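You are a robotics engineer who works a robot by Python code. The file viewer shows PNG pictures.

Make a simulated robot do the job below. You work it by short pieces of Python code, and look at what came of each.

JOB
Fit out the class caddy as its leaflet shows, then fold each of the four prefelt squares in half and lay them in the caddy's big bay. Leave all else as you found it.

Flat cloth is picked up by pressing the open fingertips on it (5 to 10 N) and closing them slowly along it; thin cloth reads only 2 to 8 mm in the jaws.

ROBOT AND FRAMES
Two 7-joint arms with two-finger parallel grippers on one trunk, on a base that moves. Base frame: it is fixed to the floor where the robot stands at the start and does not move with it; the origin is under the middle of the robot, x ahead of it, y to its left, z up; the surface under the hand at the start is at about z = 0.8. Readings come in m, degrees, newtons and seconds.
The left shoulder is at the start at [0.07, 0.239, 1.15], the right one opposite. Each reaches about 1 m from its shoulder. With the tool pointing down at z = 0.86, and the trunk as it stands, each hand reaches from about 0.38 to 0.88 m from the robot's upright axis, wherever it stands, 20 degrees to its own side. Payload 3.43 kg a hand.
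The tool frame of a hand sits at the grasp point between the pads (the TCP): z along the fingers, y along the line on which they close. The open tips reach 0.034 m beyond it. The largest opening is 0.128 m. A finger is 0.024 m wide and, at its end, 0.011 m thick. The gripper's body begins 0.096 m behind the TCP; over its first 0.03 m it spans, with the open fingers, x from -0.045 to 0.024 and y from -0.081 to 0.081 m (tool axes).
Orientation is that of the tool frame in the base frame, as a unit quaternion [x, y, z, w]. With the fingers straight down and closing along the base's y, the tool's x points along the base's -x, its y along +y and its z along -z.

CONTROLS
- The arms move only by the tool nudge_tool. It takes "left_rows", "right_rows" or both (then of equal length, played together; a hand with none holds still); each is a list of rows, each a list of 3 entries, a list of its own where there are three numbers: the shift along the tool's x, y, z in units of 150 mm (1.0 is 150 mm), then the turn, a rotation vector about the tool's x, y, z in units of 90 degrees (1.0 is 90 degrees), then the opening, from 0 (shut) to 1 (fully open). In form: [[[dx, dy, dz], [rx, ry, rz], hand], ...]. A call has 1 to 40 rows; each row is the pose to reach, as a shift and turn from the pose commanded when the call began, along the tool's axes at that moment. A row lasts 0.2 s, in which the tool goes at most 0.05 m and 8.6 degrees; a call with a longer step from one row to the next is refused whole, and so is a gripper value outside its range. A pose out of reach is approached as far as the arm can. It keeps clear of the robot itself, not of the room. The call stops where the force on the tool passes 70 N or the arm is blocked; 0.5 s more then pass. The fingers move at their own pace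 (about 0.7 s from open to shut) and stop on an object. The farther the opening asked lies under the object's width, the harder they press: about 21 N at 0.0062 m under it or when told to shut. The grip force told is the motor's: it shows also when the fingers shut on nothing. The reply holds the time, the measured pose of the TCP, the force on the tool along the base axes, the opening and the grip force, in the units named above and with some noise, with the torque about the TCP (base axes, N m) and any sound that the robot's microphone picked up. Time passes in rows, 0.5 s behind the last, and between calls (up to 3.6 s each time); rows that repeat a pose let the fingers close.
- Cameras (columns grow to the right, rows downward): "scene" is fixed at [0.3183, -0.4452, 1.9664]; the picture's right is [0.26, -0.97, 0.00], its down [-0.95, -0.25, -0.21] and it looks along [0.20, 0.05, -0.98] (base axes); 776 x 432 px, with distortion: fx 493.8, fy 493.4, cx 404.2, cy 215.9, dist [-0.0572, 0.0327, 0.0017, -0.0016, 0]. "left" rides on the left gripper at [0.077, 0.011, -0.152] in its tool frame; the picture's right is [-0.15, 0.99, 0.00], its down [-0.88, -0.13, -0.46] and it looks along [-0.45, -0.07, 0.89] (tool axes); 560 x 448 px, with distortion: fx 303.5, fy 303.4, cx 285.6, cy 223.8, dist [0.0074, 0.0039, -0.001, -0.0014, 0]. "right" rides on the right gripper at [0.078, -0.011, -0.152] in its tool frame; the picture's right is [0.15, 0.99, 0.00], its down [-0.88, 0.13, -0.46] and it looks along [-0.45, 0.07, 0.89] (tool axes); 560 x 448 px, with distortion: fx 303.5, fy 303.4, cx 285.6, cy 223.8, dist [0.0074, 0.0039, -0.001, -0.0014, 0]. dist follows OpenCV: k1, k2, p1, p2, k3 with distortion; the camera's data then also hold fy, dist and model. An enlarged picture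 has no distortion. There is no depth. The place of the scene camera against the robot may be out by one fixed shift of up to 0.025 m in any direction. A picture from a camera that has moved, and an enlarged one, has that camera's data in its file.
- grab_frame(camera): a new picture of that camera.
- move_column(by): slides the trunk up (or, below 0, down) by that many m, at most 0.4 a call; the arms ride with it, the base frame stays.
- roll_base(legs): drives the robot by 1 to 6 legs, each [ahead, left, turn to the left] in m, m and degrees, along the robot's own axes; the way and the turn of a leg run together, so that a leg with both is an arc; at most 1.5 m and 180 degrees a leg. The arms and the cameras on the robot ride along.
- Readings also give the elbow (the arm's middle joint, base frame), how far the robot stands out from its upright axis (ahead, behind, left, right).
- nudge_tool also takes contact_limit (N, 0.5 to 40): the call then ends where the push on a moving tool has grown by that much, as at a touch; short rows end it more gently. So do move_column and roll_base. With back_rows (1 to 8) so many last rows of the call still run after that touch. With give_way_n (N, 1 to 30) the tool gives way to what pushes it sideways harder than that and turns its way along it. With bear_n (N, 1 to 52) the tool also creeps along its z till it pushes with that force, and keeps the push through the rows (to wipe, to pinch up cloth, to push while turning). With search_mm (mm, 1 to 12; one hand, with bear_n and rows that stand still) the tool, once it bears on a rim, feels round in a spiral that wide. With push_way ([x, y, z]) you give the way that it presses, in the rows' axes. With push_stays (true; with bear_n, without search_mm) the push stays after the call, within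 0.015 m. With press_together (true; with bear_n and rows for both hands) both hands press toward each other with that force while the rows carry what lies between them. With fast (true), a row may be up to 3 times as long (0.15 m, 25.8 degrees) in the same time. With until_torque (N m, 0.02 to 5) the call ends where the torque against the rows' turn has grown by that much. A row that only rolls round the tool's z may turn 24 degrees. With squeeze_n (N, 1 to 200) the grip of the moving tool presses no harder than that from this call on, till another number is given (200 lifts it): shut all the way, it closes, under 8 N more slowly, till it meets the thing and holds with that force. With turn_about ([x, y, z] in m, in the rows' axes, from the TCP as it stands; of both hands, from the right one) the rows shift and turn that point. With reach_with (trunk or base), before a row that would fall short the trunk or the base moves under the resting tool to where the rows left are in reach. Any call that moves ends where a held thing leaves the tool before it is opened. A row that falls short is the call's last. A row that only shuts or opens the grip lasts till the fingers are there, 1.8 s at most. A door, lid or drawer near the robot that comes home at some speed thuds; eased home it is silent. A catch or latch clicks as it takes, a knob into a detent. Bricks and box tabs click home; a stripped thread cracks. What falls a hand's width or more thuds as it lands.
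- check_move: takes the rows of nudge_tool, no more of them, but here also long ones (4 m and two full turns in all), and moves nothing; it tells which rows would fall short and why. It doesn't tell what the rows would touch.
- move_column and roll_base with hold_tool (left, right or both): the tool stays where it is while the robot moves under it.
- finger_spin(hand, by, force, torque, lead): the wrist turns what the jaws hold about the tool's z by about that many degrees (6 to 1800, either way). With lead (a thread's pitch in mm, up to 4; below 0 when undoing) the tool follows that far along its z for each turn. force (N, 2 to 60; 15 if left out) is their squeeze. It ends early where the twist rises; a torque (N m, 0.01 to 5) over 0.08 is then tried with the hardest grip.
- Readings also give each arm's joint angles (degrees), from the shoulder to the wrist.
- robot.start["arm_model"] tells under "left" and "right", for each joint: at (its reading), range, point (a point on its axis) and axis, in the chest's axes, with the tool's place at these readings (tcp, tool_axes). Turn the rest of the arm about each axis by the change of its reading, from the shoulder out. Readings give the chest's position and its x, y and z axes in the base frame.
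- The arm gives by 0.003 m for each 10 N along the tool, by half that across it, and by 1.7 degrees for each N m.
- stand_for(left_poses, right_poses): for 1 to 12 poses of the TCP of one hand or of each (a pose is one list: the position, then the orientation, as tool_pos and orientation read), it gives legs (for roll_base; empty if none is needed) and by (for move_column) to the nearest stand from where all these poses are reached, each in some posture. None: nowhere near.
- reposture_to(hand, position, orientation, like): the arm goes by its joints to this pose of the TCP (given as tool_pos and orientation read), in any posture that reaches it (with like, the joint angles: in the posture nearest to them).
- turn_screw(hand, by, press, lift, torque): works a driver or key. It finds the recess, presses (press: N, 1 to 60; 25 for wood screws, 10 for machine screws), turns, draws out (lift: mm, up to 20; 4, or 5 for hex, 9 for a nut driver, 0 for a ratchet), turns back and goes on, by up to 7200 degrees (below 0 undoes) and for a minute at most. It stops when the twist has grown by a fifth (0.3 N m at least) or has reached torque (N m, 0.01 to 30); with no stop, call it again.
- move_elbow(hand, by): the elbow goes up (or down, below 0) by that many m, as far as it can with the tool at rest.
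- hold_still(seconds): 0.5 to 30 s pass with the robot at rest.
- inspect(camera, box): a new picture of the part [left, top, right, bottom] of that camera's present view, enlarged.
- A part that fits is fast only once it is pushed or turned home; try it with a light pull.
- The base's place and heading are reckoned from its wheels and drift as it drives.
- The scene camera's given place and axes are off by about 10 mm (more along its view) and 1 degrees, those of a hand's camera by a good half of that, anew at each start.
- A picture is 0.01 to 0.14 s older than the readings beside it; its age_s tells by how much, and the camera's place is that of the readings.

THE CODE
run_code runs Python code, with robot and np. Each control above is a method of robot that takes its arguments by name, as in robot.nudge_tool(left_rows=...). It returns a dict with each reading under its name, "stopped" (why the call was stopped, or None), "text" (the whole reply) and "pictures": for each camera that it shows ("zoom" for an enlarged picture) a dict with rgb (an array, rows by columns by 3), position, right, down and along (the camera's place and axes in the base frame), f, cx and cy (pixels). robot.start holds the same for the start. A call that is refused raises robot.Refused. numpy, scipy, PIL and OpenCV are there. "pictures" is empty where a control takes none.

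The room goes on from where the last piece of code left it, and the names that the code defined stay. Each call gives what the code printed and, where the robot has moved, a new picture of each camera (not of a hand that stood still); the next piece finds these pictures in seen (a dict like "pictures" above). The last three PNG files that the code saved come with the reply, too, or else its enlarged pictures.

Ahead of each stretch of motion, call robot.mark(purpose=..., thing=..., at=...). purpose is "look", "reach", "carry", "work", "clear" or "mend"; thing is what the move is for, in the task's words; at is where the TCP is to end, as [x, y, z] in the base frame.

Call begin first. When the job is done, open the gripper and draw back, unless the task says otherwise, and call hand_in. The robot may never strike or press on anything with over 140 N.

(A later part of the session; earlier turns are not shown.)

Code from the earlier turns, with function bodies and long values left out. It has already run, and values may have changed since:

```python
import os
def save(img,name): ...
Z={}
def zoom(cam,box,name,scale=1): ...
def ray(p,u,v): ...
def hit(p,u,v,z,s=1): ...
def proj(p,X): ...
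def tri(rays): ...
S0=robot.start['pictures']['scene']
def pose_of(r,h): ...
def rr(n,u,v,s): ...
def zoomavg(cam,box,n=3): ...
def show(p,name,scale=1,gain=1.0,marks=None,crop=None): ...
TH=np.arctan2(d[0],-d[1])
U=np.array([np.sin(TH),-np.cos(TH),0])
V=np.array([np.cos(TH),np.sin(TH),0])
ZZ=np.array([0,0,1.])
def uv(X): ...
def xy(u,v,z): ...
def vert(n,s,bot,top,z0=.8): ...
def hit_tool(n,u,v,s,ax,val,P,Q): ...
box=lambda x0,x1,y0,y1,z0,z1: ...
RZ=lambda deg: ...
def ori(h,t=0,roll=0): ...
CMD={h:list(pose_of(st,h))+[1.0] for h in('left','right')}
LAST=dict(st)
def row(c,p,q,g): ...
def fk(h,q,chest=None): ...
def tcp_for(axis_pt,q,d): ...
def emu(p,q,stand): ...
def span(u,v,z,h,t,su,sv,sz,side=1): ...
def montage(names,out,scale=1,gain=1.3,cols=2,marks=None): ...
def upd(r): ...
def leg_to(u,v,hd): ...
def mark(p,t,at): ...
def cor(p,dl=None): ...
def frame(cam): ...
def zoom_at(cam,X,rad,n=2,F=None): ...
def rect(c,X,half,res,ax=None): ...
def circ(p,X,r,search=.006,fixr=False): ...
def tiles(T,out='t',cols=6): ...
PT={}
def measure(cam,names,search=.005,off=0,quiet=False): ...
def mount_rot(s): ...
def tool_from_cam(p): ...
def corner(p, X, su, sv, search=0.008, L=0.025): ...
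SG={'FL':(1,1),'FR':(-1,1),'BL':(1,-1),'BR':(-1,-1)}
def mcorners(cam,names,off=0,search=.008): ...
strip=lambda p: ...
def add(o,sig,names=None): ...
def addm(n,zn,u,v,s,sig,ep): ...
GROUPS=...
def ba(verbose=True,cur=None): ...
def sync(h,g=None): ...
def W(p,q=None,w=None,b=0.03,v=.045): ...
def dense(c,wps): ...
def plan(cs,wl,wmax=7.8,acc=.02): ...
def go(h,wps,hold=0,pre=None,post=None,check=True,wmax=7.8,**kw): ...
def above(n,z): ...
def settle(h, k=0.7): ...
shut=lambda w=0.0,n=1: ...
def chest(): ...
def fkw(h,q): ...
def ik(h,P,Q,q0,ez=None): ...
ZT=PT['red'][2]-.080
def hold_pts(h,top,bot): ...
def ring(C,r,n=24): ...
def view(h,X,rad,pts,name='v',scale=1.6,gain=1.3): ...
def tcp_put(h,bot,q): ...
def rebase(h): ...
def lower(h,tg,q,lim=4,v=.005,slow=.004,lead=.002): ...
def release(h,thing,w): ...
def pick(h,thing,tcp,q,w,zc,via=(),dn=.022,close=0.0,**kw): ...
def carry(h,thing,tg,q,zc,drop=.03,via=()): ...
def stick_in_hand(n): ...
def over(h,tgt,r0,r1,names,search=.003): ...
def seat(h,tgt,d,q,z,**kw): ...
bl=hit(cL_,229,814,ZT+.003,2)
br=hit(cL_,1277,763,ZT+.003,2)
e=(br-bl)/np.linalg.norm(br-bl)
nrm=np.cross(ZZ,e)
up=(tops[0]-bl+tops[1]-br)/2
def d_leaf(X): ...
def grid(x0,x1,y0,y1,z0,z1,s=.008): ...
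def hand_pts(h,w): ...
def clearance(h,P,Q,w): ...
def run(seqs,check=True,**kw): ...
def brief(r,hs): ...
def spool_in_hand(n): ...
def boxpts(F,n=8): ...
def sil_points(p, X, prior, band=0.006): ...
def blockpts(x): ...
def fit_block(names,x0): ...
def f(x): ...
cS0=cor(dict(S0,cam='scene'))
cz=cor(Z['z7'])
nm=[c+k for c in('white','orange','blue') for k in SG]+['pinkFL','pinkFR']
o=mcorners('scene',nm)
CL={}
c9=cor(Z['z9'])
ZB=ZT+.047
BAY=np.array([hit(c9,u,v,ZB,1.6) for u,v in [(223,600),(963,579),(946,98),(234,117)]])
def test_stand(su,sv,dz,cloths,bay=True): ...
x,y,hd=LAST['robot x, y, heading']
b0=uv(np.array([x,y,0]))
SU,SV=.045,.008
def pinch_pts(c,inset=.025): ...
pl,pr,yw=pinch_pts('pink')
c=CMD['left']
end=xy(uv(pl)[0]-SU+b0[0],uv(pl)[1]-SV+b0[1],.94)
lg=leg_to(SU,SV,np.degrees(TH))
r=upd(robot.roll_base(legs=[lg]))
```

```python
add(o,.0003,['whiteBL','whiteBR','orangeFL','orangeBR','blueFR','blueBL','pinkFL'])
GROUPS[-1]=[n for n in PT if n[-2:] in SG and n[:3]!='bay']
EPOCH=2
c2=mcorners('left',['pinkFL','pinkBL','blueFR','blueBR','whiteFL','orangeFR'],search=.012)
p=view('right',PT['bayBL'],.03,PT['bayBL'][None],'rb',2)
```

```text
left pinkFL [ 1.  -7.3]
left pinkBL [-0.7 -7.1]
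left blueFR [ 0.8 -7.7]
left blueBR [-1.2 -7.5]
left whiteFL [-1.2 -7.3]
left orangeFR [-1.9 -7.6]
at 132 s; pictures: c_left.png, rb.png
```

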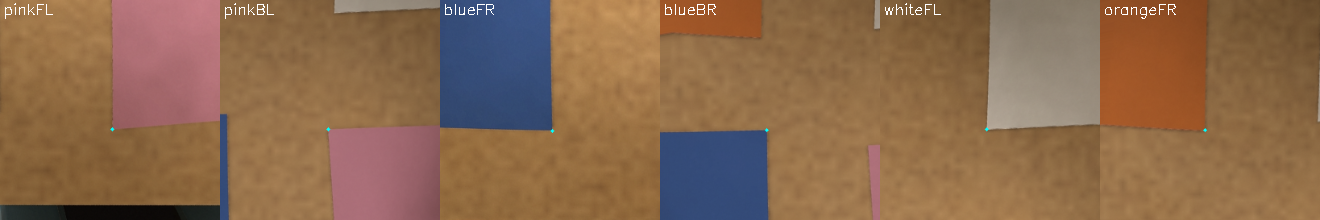

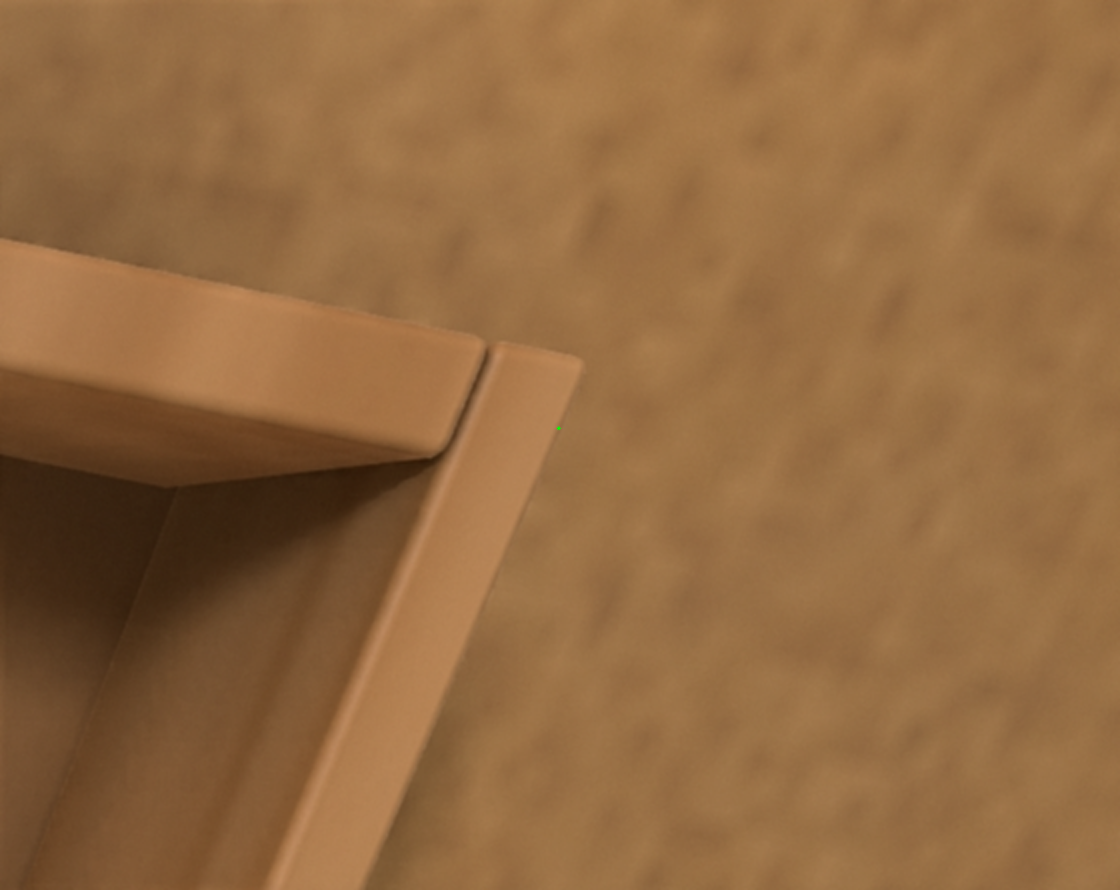

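```python
add(c2,.0003);addm('bayBL','rb',586,358,2,.0004,2)
ba(verbose=['bayBL','bayFR','pinkFL','pinkBR','whiteBL','orangeBL','disc0','red'])
def regeom():
    global BAY,bl,br,e,nrm,up,ZB
    for c in CL: CL[c]=np.array([PT[c+k] for k in('FL','FR','BR','BL')])
    ZB=PT['bayBL'][2];c9=cor(Z['z9']);BAY=np.array([hit(c9,u,v,ZB,1.6) for u,v in [(223,600),(963,579),(946,98),(234,117)]])
    c_=cor(Z['sL']);bl=hit(c_,229,814,ZT+.003,2);br=hit(c_,1277,763,ZT+.003,2);e=(br-bl)/np.linalg.norm(br-bl);nrm=np.cross(ZZ,e);up=.151*nrm+.258*ZZ
regeom();print(uv(BAY),uv(BAY.mean(0)),uv(bl),uv(br))
for c in CL: print(c,uv(CL[c]).round(4).tolist(),[uv(a).round(4) for a in pinch_pts(c)[:2]],pinch_pts(c)[2])
p=zoom_at('scene',CL['pink'].mean(0),.15,3);show(p,'v2',1.6,1.5)
p=zoom_at('scene',PT['fbig']+.05*U+.06*V,.12,3);show(p,'v3',1.6,1.5)
```

```text
cost 18.828754506570483 300
scene [-6.4  4.5 -0.8] [ 0.46  0.77 -0.07] sd [2.8 3.6 1.5] [0.14 0.11 0.12]
left [-3.5 -0.3 -1.3] [0.26 0.46 0.1 ] sd [0.5 0.6 1.4] [0.16 0.11 0.08]
right [1.2 4.  2.2] [-0.04  0.46 -0.33] sd [0.4 0.4 1.3] [0.09 0.07 0.07]
epochs [ 0.0015 -0.0014 -0.0118  0.0011  0.0015 -0.0118] finger res [-0.14 -0.08  0.03 -0.34 -0.1   0.16 -0.06  0.41  0.05 -0.12  0.03 -0.3   0.07  0.09 -0.02  0.31] [-0.0003  0.0003]
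bayBL [0.2436 0.6366 0.8425] [1.3 1.1 2.6]
bayFR [0.5697 0.4144 0.8424] [2.  1.2 2.6]
disc0 [0.6043 0.5413 0.8108] [1.4 1.1 1.2]
orangeBL [-0.3624  0.8147  0.7995] [1.4 1.6 1.5]
pinkBR [0.1907 0.5183 0.7995] [0.7 0.9 1.5]
pinkFL [-0.0609  0.2489  0.7994] [0.7 0.8 1.4]
red [0.8502 0.5941 0.8773] [1.9 1.3 1.3]
whiteBL [-0.0655  0.8136  0.7995] [1.  1.2 1.5]
big res []
[[0.2516 0.4144 0.8425]
 [0.5609 0.4154 0.8425]
 [0.5607 0.6303 0.8425]
 [0.2512 0.6287 0.8425]] [0.4061 0.5222 0.8425] [0.3628 0.6693 0.8003] [0.7841 0.6816 0.8003]
pink [[-0.0609, 0.2489, 0.7994], [0.1988, 0.2576, 0.7995], [0.1907, 0.5183, 0.7995], [-0.0685, 0.5093, 0.7997]] [array([-0.0397,  0.3799,  0.7995]), array([0.1698, 0.3871, 0.7995])] 1.9451679484951465
white [[-0.0663, 0.5526, 0.7997], [0.1932, 0.5528, 0.7993], [0.1943, 0.8136, 0.7995], [-0.0655, 0.8136, 0.7995]] [array([-0.0409,  0.6831,  0.7995]), array([0.1688, 0.6832, 0.7994])] 0.021071049379983924
blue [[-0.3623, 0.2502, 0.7995], [-0.103, 0.2545, 0.7994], [-0.106, 0.515, 0.7995], [-0.3656, 0.5107, 0.7995]] [array([-0.339 ,  0.3808,  0.7995]), array([-0.1295,  0.3843,  0.7994])] 0.9485668491217605
orange [[-0.368, 0.5543, 0.7995], [-0.1081, 0.5495, 0.7994], [-0.1024, 0.8101, 0.7995], [-0.3624, 0.8147, 0.7995]] [array([-0.3402,  0.6841,  0.7995]), array([-0.1302,  0.6803,  0.7994])] -1.042608218047374
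at 132 s; pictures: v2.png, v3.png
```

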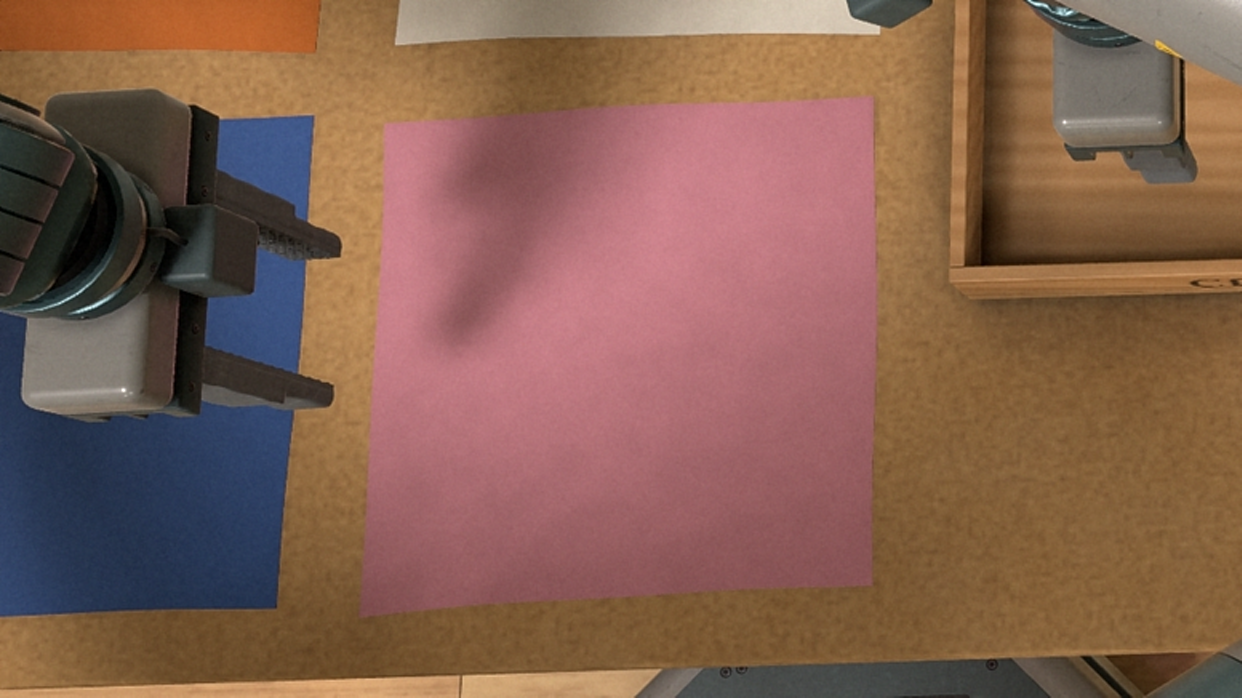

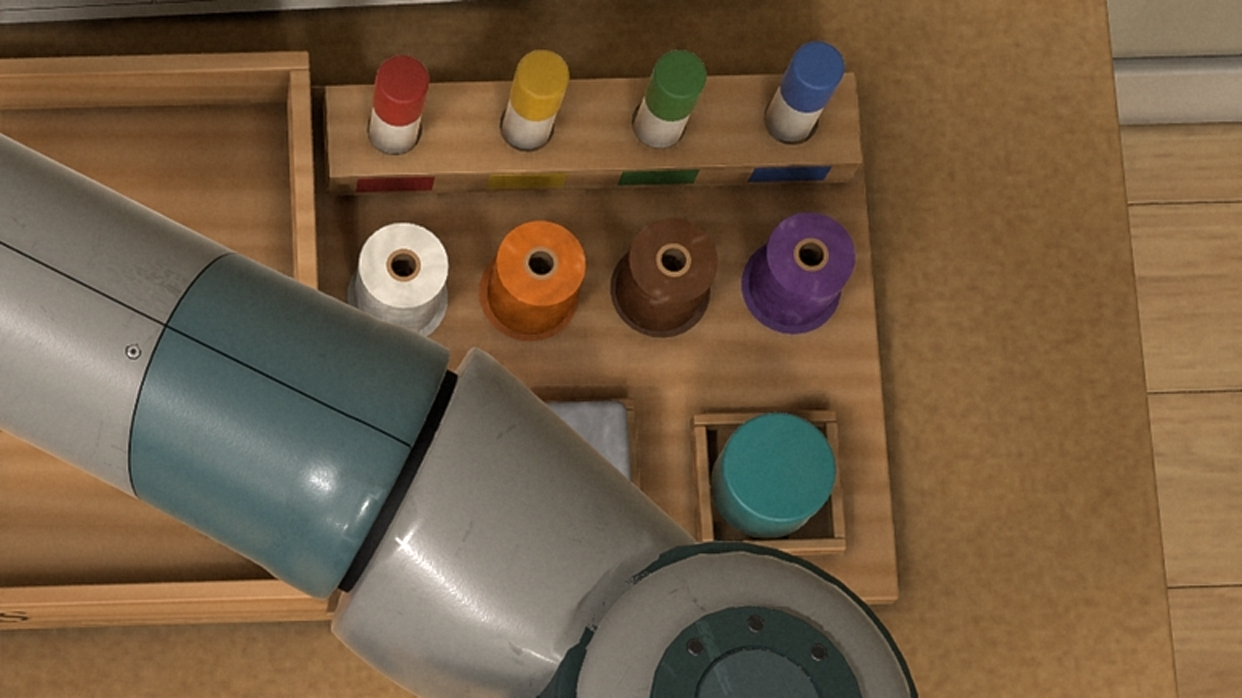

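```python
ZC=.7995
def go2(wl,wr,hold=0,pre=None,post=None,check=True,wmax=7.8,acc=.02,**kw):
    pre=pre or {'left':[],'right':[]}
    cs=[list(pre[h][-1]) if pre[h] else CMD[h] for h in('left','right')]
    a,b=plan(cs,[wl,wr],wmax,acc);sq={'left':pre['left']+a+[a[-1]]*hold,'right':pre['right']+b+[b[-1]]*hold}
    if post:
        for h in sq: sq[h]=sq[h]+post(sq[h][-1])
    print('rows',len(sq['left']));return run(sq,check,**kw)
W0=.05
pl,pr,yw=pinch_pts('pink');qc=ori(-90+yw)
atz=lambda p,z:np.array([p[0],p[1],z])
mark('reach','pink prefelt square',atz(pr,ZC+.034))
zt=ZC+.034+.002
r=go2([W(atz(pl,zt+.07),qc,W0,b=.03),W(atz(pl,zt+.015),b=0),W(atz(pl,zt),v=.012)],[W(atz(pr,zt+.07),qc,W0,b=.05),W(atz(pr,zt+.015),b=0),W(atz(pr,zt),v=.012)],hold=1)
```

```text
rows 11
left clear leaf/wall/table [0.457 0.44  0.004]
right clear leaf/wall/table [0.207 0.353 0.004]
left t 134.2 uvz [-0.0412  0.3802  0.8355] err mm [-1.5  0.3  0. ] deg [ 0.07 -0.09 -0.24] F [ 0.1 -0.   1.4] w 0.0502 gf 0.1 j [  72   28 -104  131   63  -84   18]
right t 134.2 uvz [0.168  0.3869 0.8359] err mm [-1.7 -0.2  0.4] deg [-0.02 -0.16 -0.08] F [0.1 0.4 0.5] w 0.0502 gf 0.0 j [  56   36  -84  133 -121   98    2]
at 134 s; pictures: scene, right, left
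```

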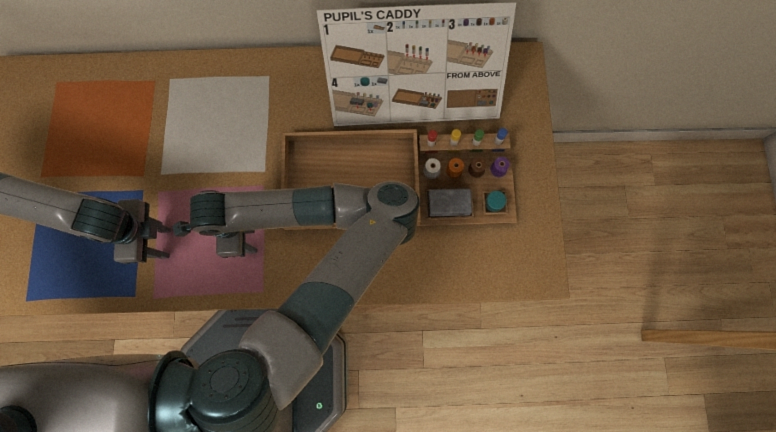

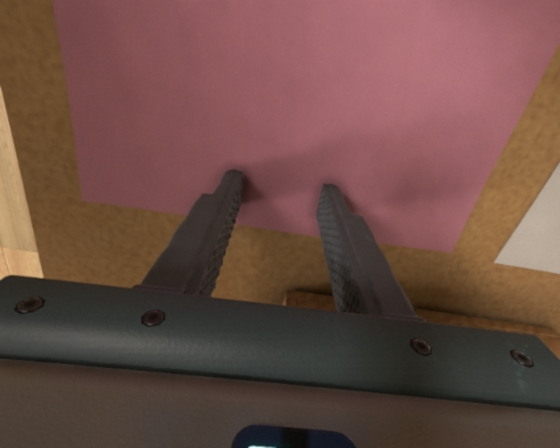

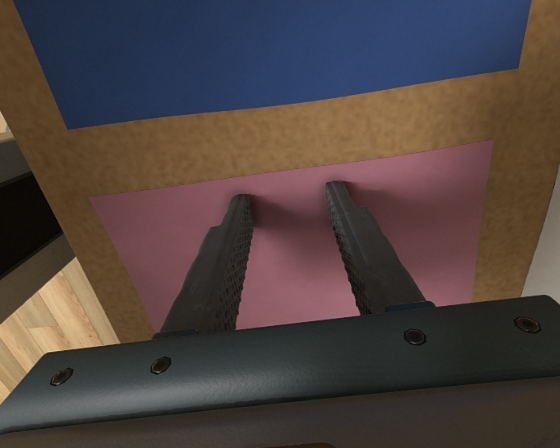

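```python
def centring(c):
    out={}
    for h,k in(('left','L'),('right','R')):
        oo=mcorners(h,[c+'F'+k,c+'B'+k],search=.008);os.remove('c_'+h+'.png')
        if len(oo)==2:
            A,B=oo[c+'F'+k]['C'],oo[c+'B'+k]['C'];e_=(B-A)/np.linalg.norm(B-A);P,Q=pose_of(LAST,h);tip=P+Q.apply([0,0,.034])
            out[h]=((A+B)/2-tip)@e_;print(h,'edge len',np.linalg.norm(B-A).round(4),'middle is off by mm',(out[h]*1e3).round(1))
    return out
off=centring('pink')
def pinch(c,off,bear=7):
    mark('work',c+' prefelt square',CMD['right'][0]-.003*ZZ)
    ws=[W0]*4+list(np.arange(W0-.005,.004,-.005))+[0,0]
    sq={}
    for h in('left','right'):
        settle(h,.7);p=CMD[h][0]+np.clip(off.get(h,0),-.003,.003)*V;sq[h]=[(p,CMD[h][1],w/.128) for w in ws]
    return run(sq,bear_n=bear)
r=pinch('pink',off)
print([l for l in r['text'].split('\n') if 'force' in l])
```

```text
left pinkFL [-0.  -0.4]
left pinkBL [ 0.3 -0.6]
left edge len 0.2604 middle is off by mm -1.0
right pinkFR [-1.1  0.3]
right pinkBR [-0.3 -0.1]
right edge len 0.2604 middle is off by mm 0.5
left clear leaf/wall/table [0.458 0.443 0.004]
right clear leaf/wall/table [0.301 0.435 0.004]
left t 139.5 uvz [-0.0414  0.3799  0.8354] err mm [-0.6  0.8 -0.1] deg [ 0.25 -0.14  0.02] F [-0.5  3.3  6.3] w 0.0022 gf 20.6 j [  72   28 -104  131   62  -84   18]
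right t 139.5 uvz [0.168  0.3871 0.8355] err mm [-0.6 -0.3 -0.3] deg [0.1  0.18 0.23] F [ 0.5 -0.2  6.8] w 0.0022 gf 21.3 j [  55   36  -84  133 -121   98    2]
['left_force: [3.0, 1.4, 6.3]', 'left_mean force: [1.32, 0.39, 6.82]', 'left_grip_force: 20.6', 'right_force: [-0.1, -0.5, 6.8]', 'right_mean force: [-0.05, -0.28, 7.04]', 'right_grip_force: 21.3']
at 140 s; pictures: scene, right, left, 566_zoom.png, 567_zoom.png, 568_zoom.png
```

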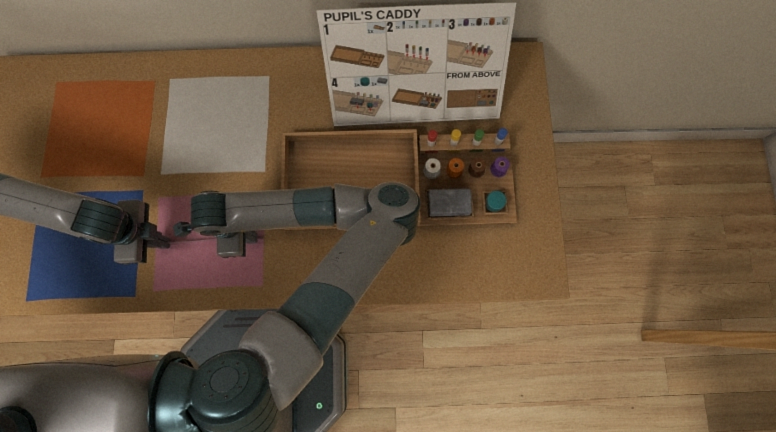

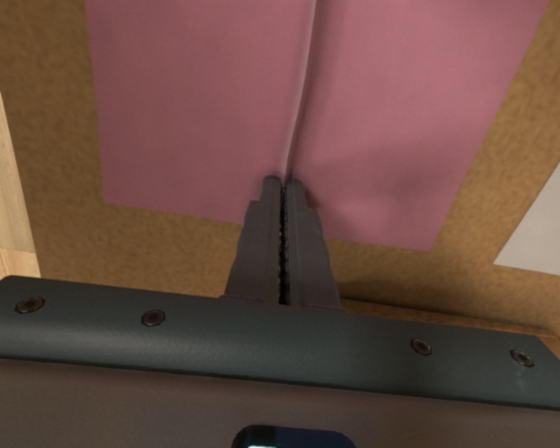

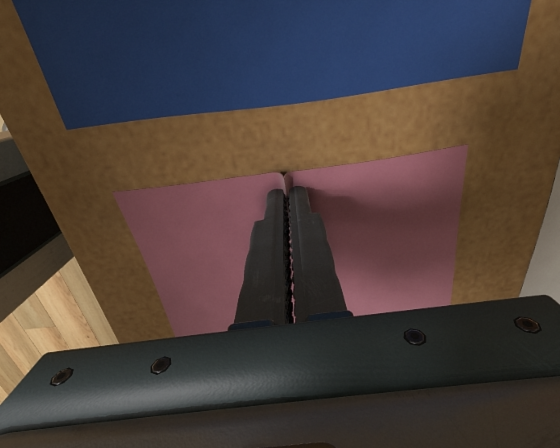

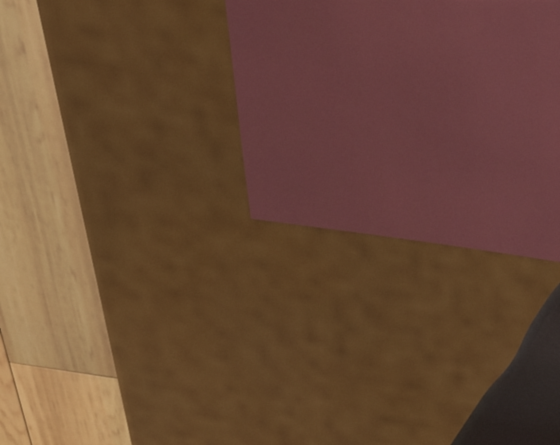

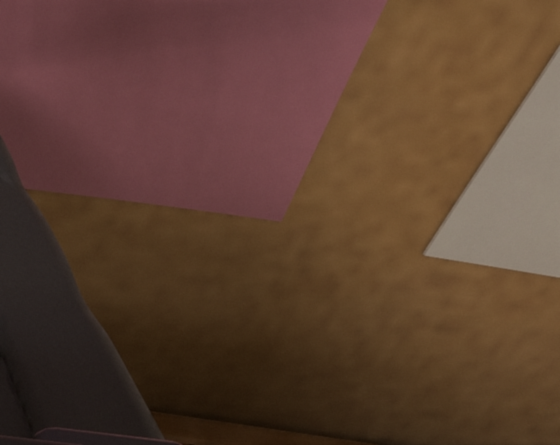

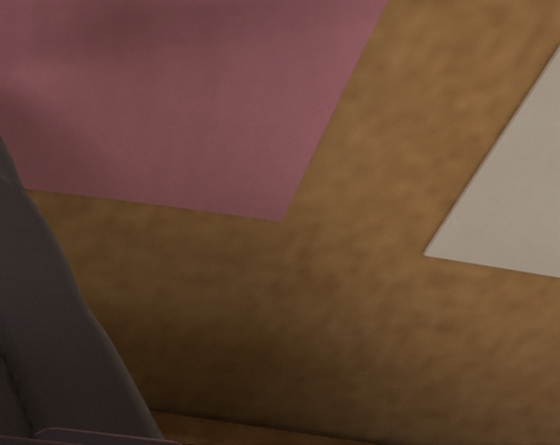

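```python
def edges_now(c,search=.014):
    for h,k in(('left','L'),('right','R')):
        P,Q=pose_of(LAST,h);tip=P+Q.apply([0,0,.034]);ds=[]
        for f_,s in(('F',1),('B',-1)):
            oo=mcorners(h,[c+f_+k],off=s*.014*V,search=search);os.remove('c_'+h+'.png');ds.append(abs((oo[c+f_+k]['C']-tip)@Q.apply([0,1,0])))
        print(h,'front/back half',np.round(ds,4))
edges_now('pink')
ZH=ZC+.034+.185
mark('work','pink prefelt square',atz(CMD['right'][0],ZH))
r=go2(*[[W(atz(CMD[h][0],ZC+.06),b=0,v=.015),W(atz(CMD[h][0],ZH),v=.028)] for h in('left','right')],hold=1)
mid=(CMD['left'][0]+CMD['right'][0])/2
p=zoom_at('scene',mid-.09*ZZ,.15,2);show(p,'v2',1.6,1.5)
```

```text
left pinkFL [-1.6 17. ]
left pinkBL [  1.5 -15.5]
left front/back half [0.1136 0.1144]
right pinkFR [-2.4 15.1]
right pinkBR [  1.  -16.3]
right front/back half [0.1155 0.1139]
rows 10
left clear leaf/wall/table [0.461 0.443 0.014]
right clear leaf/wall/table [0.305 0.435 0.014]
left t 142.7 uvz [-0.0402  0.3802  1.0152] err mm [ 1.2  0.3 -3.3] deg [-0.16  0.02 -0.  ] F [-0.3  0.4 -0.2] w 0.0022 gf 21.2 j [ 90  28 -89 139  90 -90  23]
right t 142.7 uvz [0.1681 0.3878 1.0157] err mm [ 0.1  0.7 -2.8] deg [-0.07  0.09  0.  ] F [-0.   0.3  0.2] w 0.0022 gf 20.9 j [ 83  35 -81 141 -90  98  14]
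at 143 s; pictures: scene, right, left, v2.png
```

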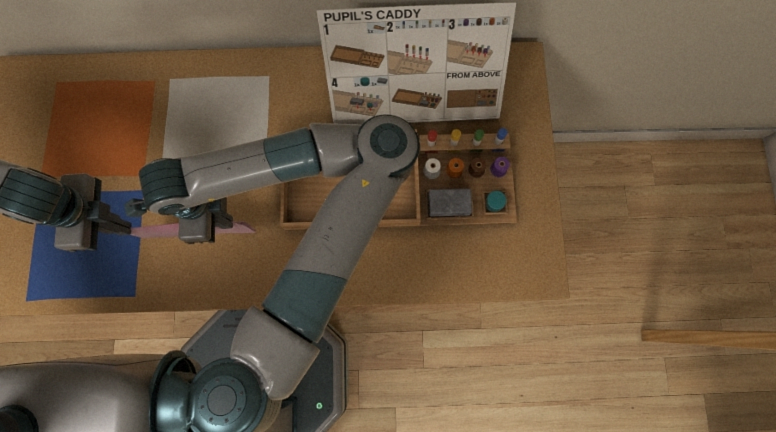

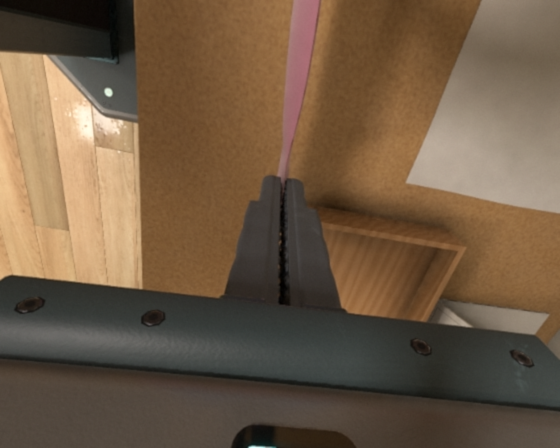

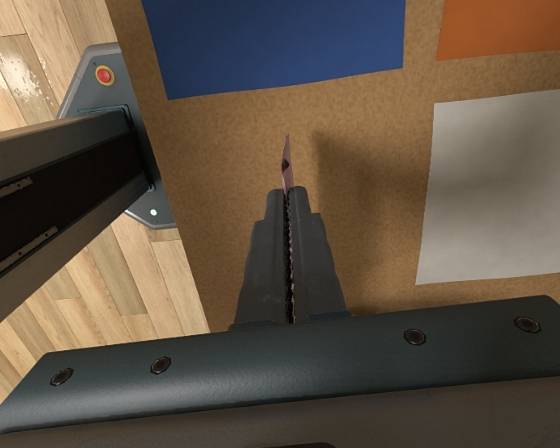

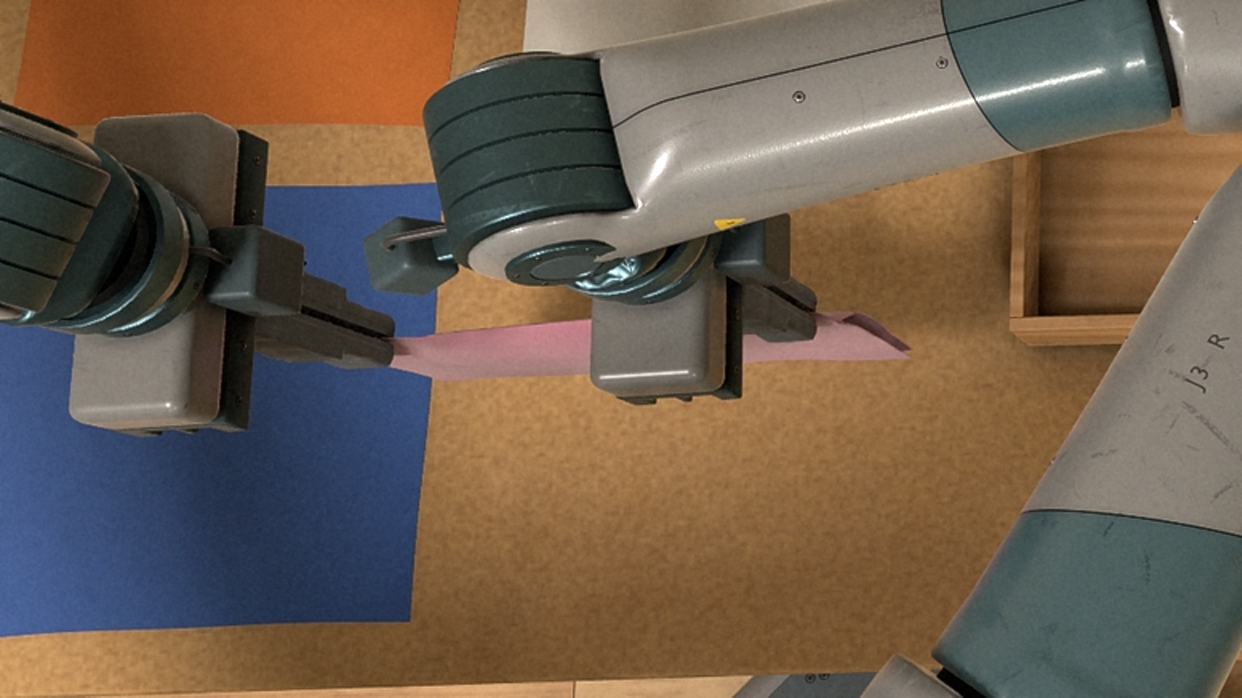

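```python
ZF=PT['disc0'][2];e_=(BAY[1]-BAY[0]+BAY[2]-BAY[3]);BYAW=np.degrees(np.arctan2(e_@V,e_@U));BC=BAY.mean(0);EU=RZ(BYAW).apply(U);EV=RZ(BYAW).apply(V);print(BYAW,uv(BC))
def pairW(v,z,roll,span,du=0,b=.03,sp=.03,w=None):
    # tips at table depth v and height z over the bay's floor
    q=ori(-90+BYAW,0,roll);c=atz(BC+(v-BC@V)*EV+du*EU,ZF+z)
    return [W(tcp_for(c+s*span/2*EU,q,.034),q,w,b=b,v=sp) for s in(-1,1)]
def both(L): return [a[0] for a in L],[a[1] for a in L]
for h in('left','right'): sync(h)
span=np.linalg.norm(CMD['left'][0]-CMD['right'][0]);print(span)
L=[pairW(.57,.172,-15,span,du=-.08,b=.06,sp=.036),pairW(.595,.17,-25,span,b=.02,sp=.03),pairW(.595,.132,-30,span,sp=.02)]
mark('carry','pink prefelt square',pairW(.475,.018,-35,span)[1]['p'])
r=go2(*both(L),hold=1,acc=.012)
p=zoom_at('scene',atz(BC,.86),.15,2);show(p,'v2',1.6,1.5)
```

```text
0.24830281018535297 [0.4061 0.5222 0.8425]
0.20839493755847333
rows 17
left clear leaf/wall/table [0.139 0.29  0.139]
right clear leaf/wall/table [0.133 0.289 0.139]
left t 147.6 uvz [0.3008 0.5777 0.9716] err mm [-0.9  0.2 -0.6] deg [-0.29 -0.21  0.25] F [ 0.5 -0.6 -0.7] w 0.0022 gf 20.9 j [  90  -18 -102   80   63  -84   13]
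right t 147.6 uvz [0.5105 0.5781 0.9732] err mm [ 0.5 -0.4  1. ] deg [ 0.05 -0.19  0.02] F [-0.3 -1.7  0.4] w 0.0022 gf 21.2 j [  71   80  -80  120 -119   62  -44]
at 148 s; pictures: scene, right, left, v2.png
```

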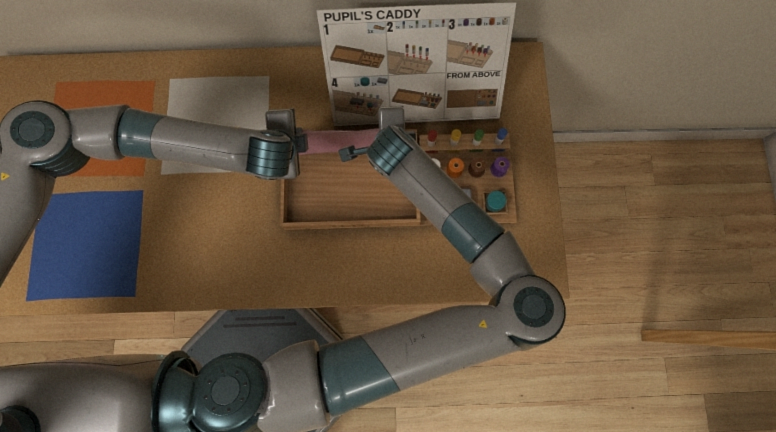

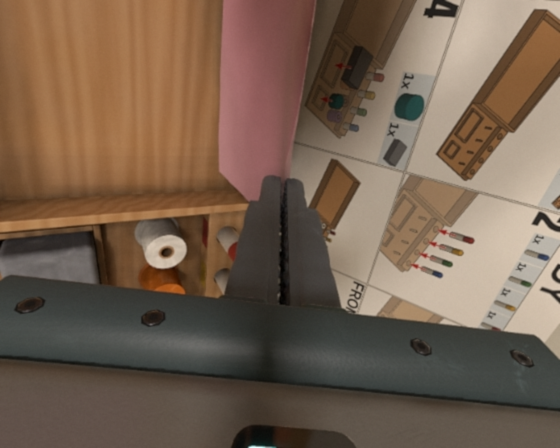

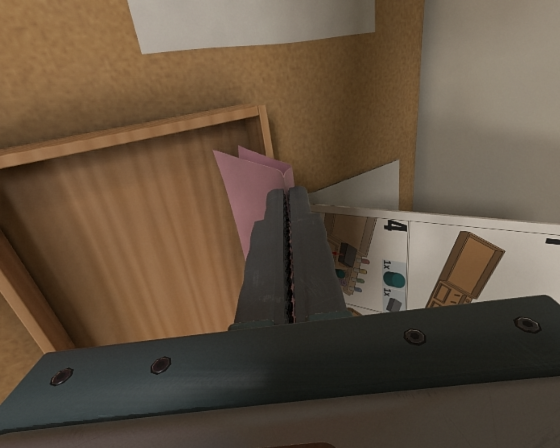

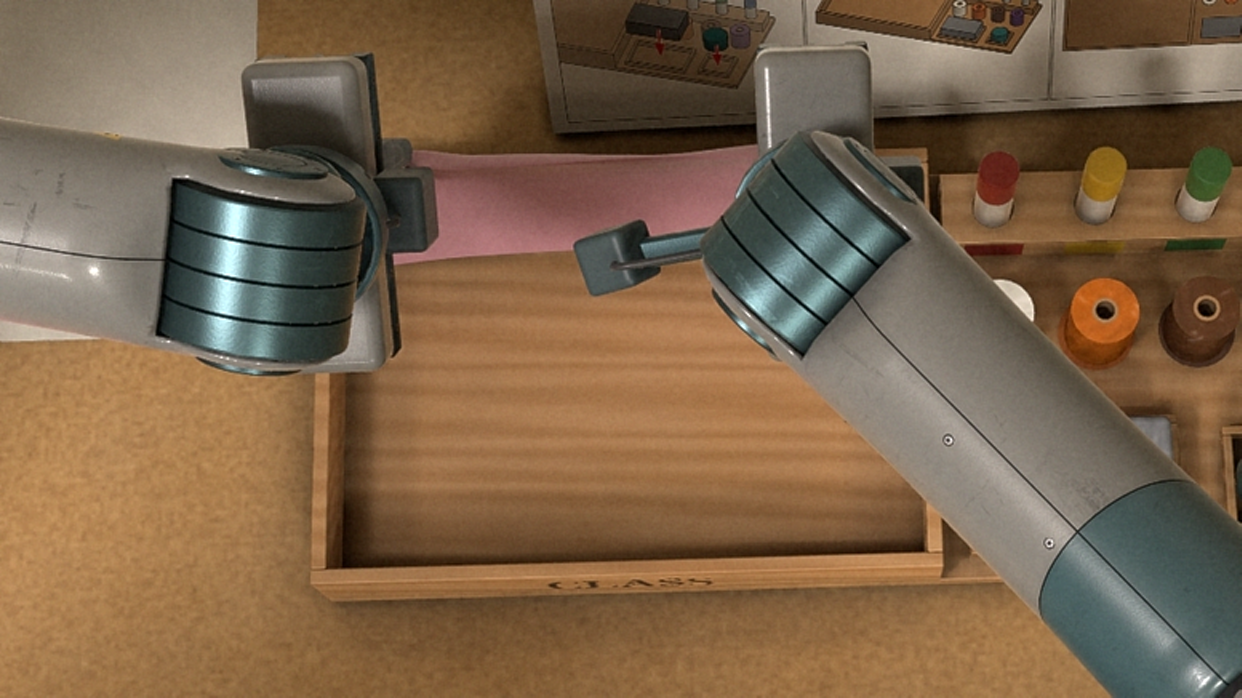

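```python
Fl=frame('left');Fr=frame('right')
for u,v in[(215,150),(238,147)]: print('L',uv(hit(cor(Fl),u,v,ZF+.019)))
for u,v in[(219,171),(222,10)]: print('R',uv(hit(cor(Fr),u,v,ZF+.019)))
p=zoomavg('left',[170,100,350,244],2);p['cam']='left';show(p,'v0',1.6,1.5)
p=zoomavg('right',[130,0,410,224],2);p['cam']='right';show(p,'v1',1.6,1.5)
```

```text
L [0.2779 0.5845 0.8298]
L [0.2802 0.6069 0.8298]
R [0.5342 0.5945 0.8298]
R [0.4065 0.5891 0.8298]
at 148 s; pictures: v0.png, v1.png
```

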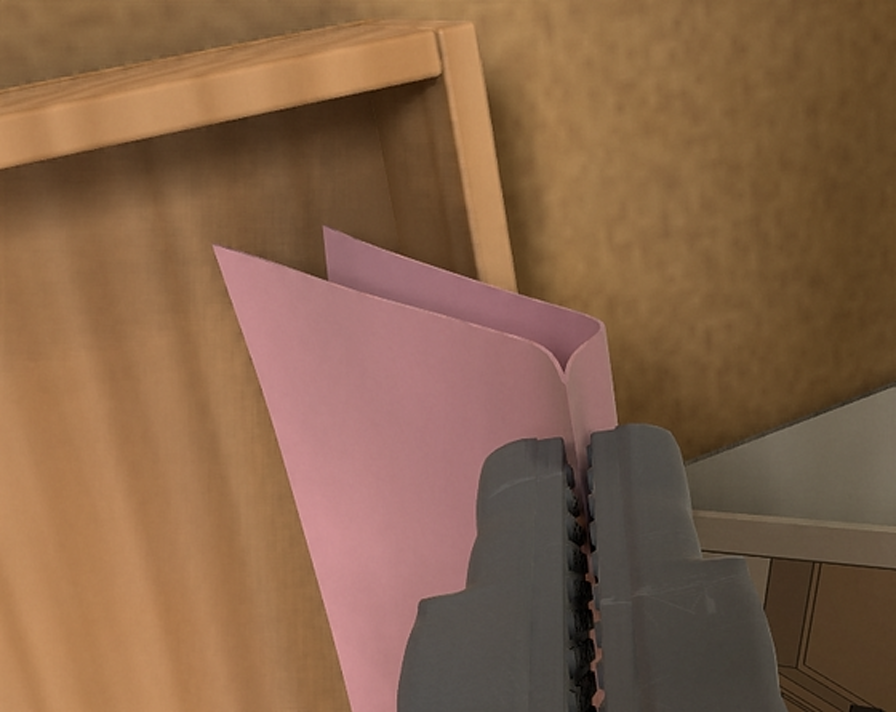

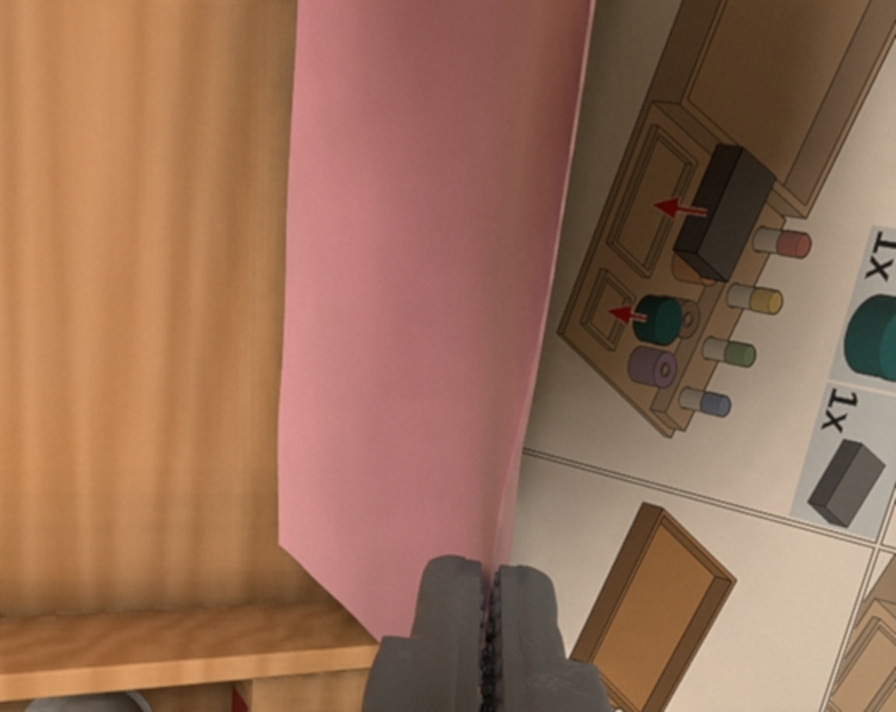

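```python
def lay_path(z0,span,dv=0,du=0):
    pts=[(.594,.113,-31,.014),(.570,.106,-33,.014),(.540,.090,-35,.018),(.505,.060,-35,.018),(.480,.028,-35,.016),(.470,.017,-35,.010)]
    return [pairW(v+dv,z+z0,ro,span,du=du,b=.012,sp=sp) for v,z,ro,sp in pts]
for h in('left','right'): settle(h,.6)
r=go2(*both(lay_path(0,span)),hold=1,acc=.012)
p=zoom_at('scene',atz(BC,.82),.15,2);show(p,'v2',1.6,1.5)
```

```text
rows 14
left clear leaf/wall/table [0.135 0.29  0.024]
right clear leaf/wall/table [0.128 0.29  0.024]
left t 151.3 uvz [0.3011 0.4506 0.8558] err mm [-1.1  0.6  0.2] deg [ 0.03  0.16 -0.18] F [ 0.4 -0.4  0.1] w 0.0022 gf 20.5 j [  76  -23 -111   91   46  -93   32]
right t 151.3 uvz [0.5104 0.4509 0.8568] err mm [-0.3 -0.   1.2] deg [-0.19 -0.14 -0.21] F [-0.4 -1.7  0.6] w 0.0022 gf 20.9 j [  51   89  -91  131 -158   45  -16]
at 151 s; pictures: scene, right, left, v2.png
```

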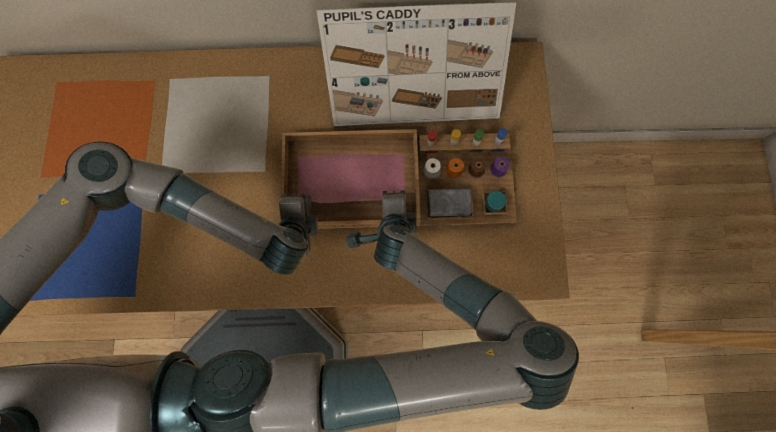

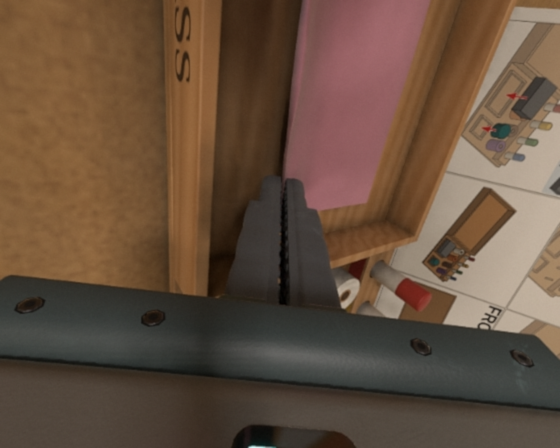

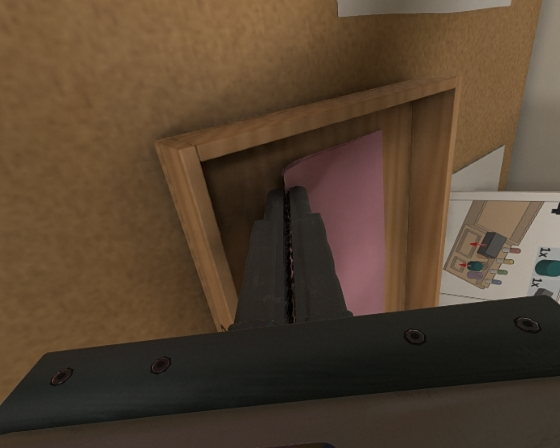

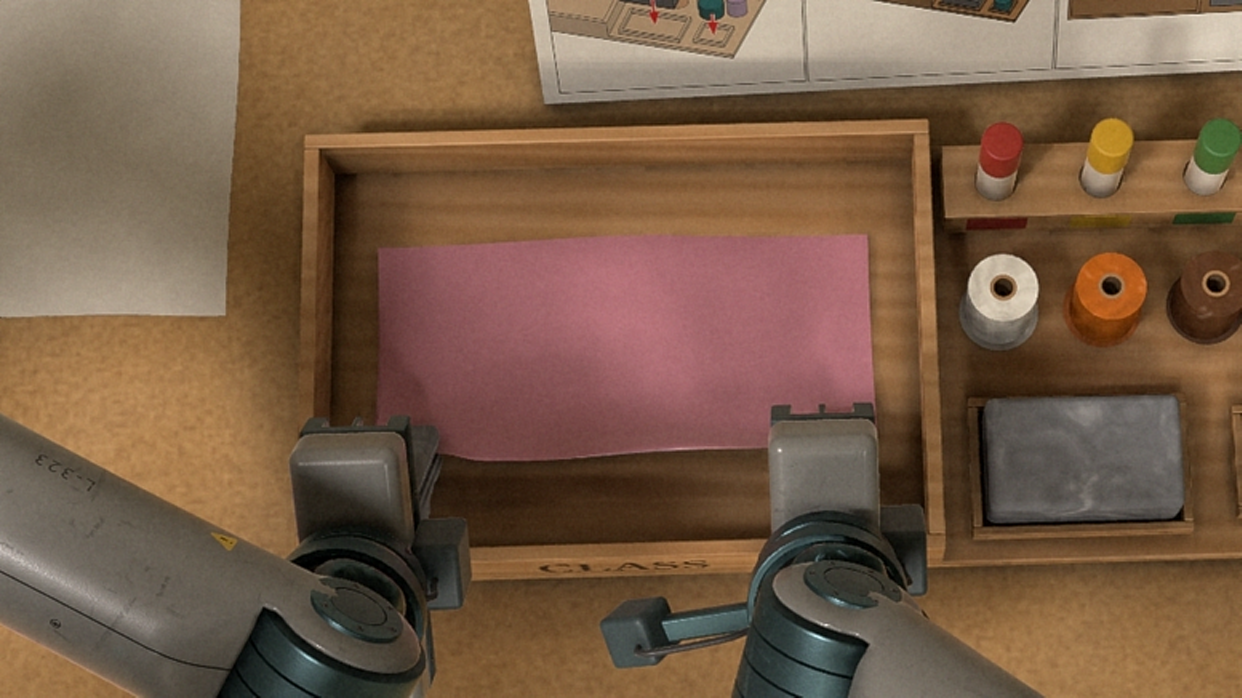

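```python
def let_go(c,span,v=.47,z=.017):
    for h in('left','right'): settle(h,.6)
    pre={h:[(CMD[h][0],CMD[h][1],.02/.128)] for h in('left','right')}
    L=[pairW(v-.018,z+.028,-35,span,b=.012,sp=.018,w=.024),pairW(v-.02,z+.085,-22,span,du=-.01,sp=.03,w=.035)]
    mark('clear',c+' prefelt square',L[-1][1]['p'])
    return go2(*both(L),pre=pre)
r=let_go('pink',span)
p=zoom_at('scene',atz(BC,.82),.15,2);show(p,'v2',1.6,1.5)
```

```text
rows 7
left clear leaf/wall/table [0.189 0.408 0.019]
right clear leaf/wall/table [0.186 0.407 0.019]
left t 153.8 uvz [0.2921 0.4371 0.9449] err mm [-0.1  0.3  0.6] deg [-0.21  0.28 -0.07] F [-0.1  0.1 -0.6] w 0.0361 gf 0.1 j [ 79 -19 -95  96  60 -99  24]
right t 153.8 uvz [0.5012 0.4375 0.944 ] err mm [ 0.5 -0.2 -0.3] deg [0.21 0.26 0.18] F [-0.2 -0.7  0.1] w 0.0332 gf 0.1 j [  59   92  -77  136 -120   62  -38]
at 154 s; pictures: scene, right, left, v2.png
```

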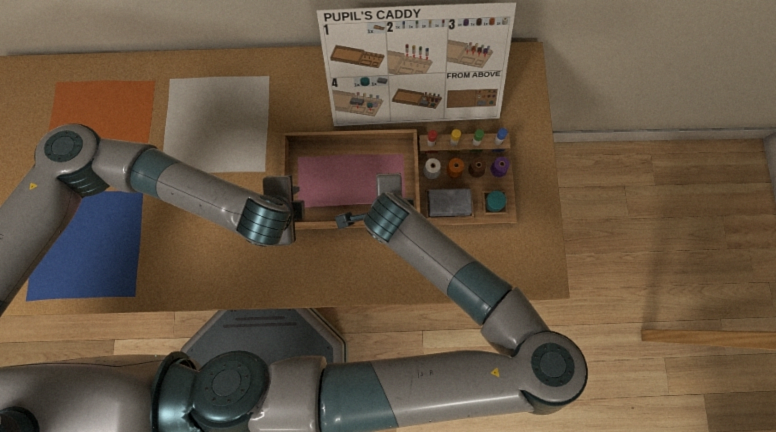

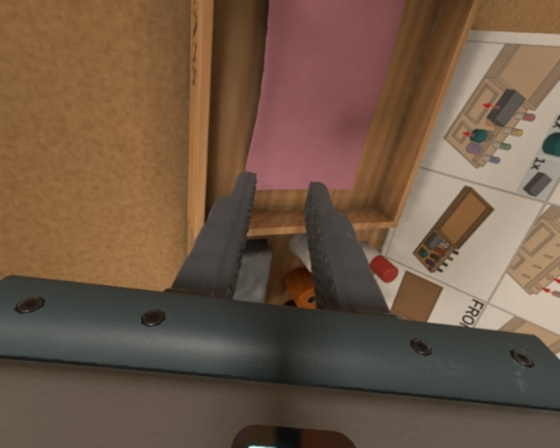

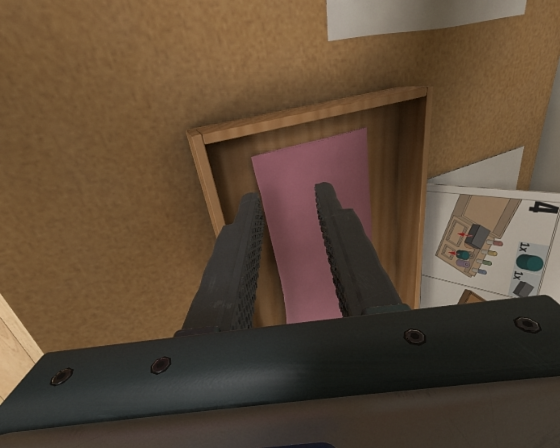

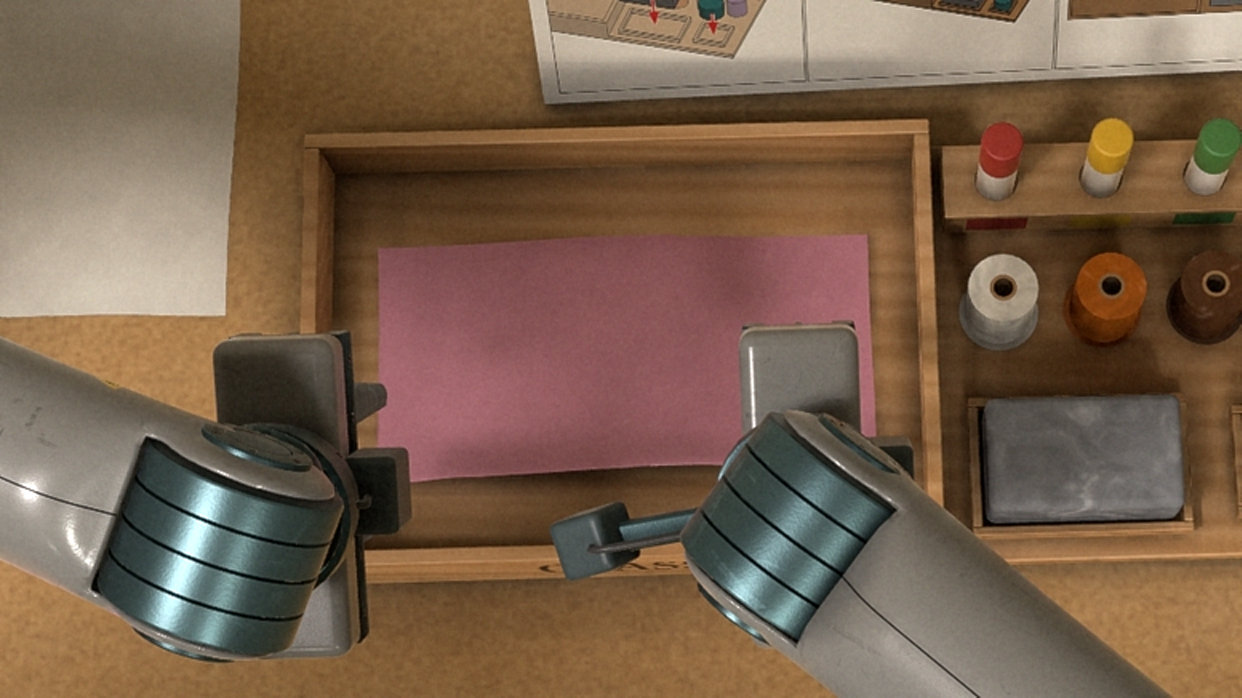

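```python
p=zoomavg('left',[235,105,395,233],2);p['cam']='left';show(p,'v0',1.6,1.7)
p=zoomavg('right',[225,90,395,226],2);p['cam']='right';show(p,'v1',1.6,1.7)
def approach(c,via=()):
    pl,pr,yw=pinch_pts(c);qc=ori(-90+yw);zt=ZC+.034+.003
    mark('reach',c+' prefelt square',atz(pr,ZC+.034))
    for h in('left','right'): settle(h,.6)
    wl=[[W(atz(p,zt+.085),qc,W0,b=.06,v=.042),W(atz(p,zt+.015),b=0),W(atz(p,zt),v=.012)] for p in(pl,pr)]
    return go2([a[0] for a in via]+wl[0],[a[1] for a in via]+wl[1],hold=1)
r=approach('white')
off=centring('white')
```

```text
rows 15
left clear leaf/wall/table [0.222 0.14  0.005]
right clear leaf/wall/table [0.103 0.14  0.005]
left t 158.1 uvz [-0.0413  0.6827  0.836 ] err mm [-0.4 -0.4 -0.5] deg [-0.02 -0.16 -0.04] F [-0.3  0.1  0. ] w 0.0491 gf 0.0 j [ 74  18 -90  75  76 -81 -33]
right t 158.1 uvz [0.1682 0.683  0.8359] err mm [-0.6 -0.2 -0.6] deg [ 0.09  0.07 -0.04] F [-1.5  2.1  3.4] w 0.0491 gf 0.0 j [  69   23  -81   78 -109   86  -36]
left whiteFL [0.7 0.7]
left whiteBL [ 1.7 -0. ]
left edge len 0.2603 middle is off by mm 0.6
right whiteFR [-0.   0.1]
right whiteBR [0.6 0. ]
right edge len 0.2607 middle is off by mm 0.3
at 158 s; pictures: scene, right, left, v0.png, v1.png
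```

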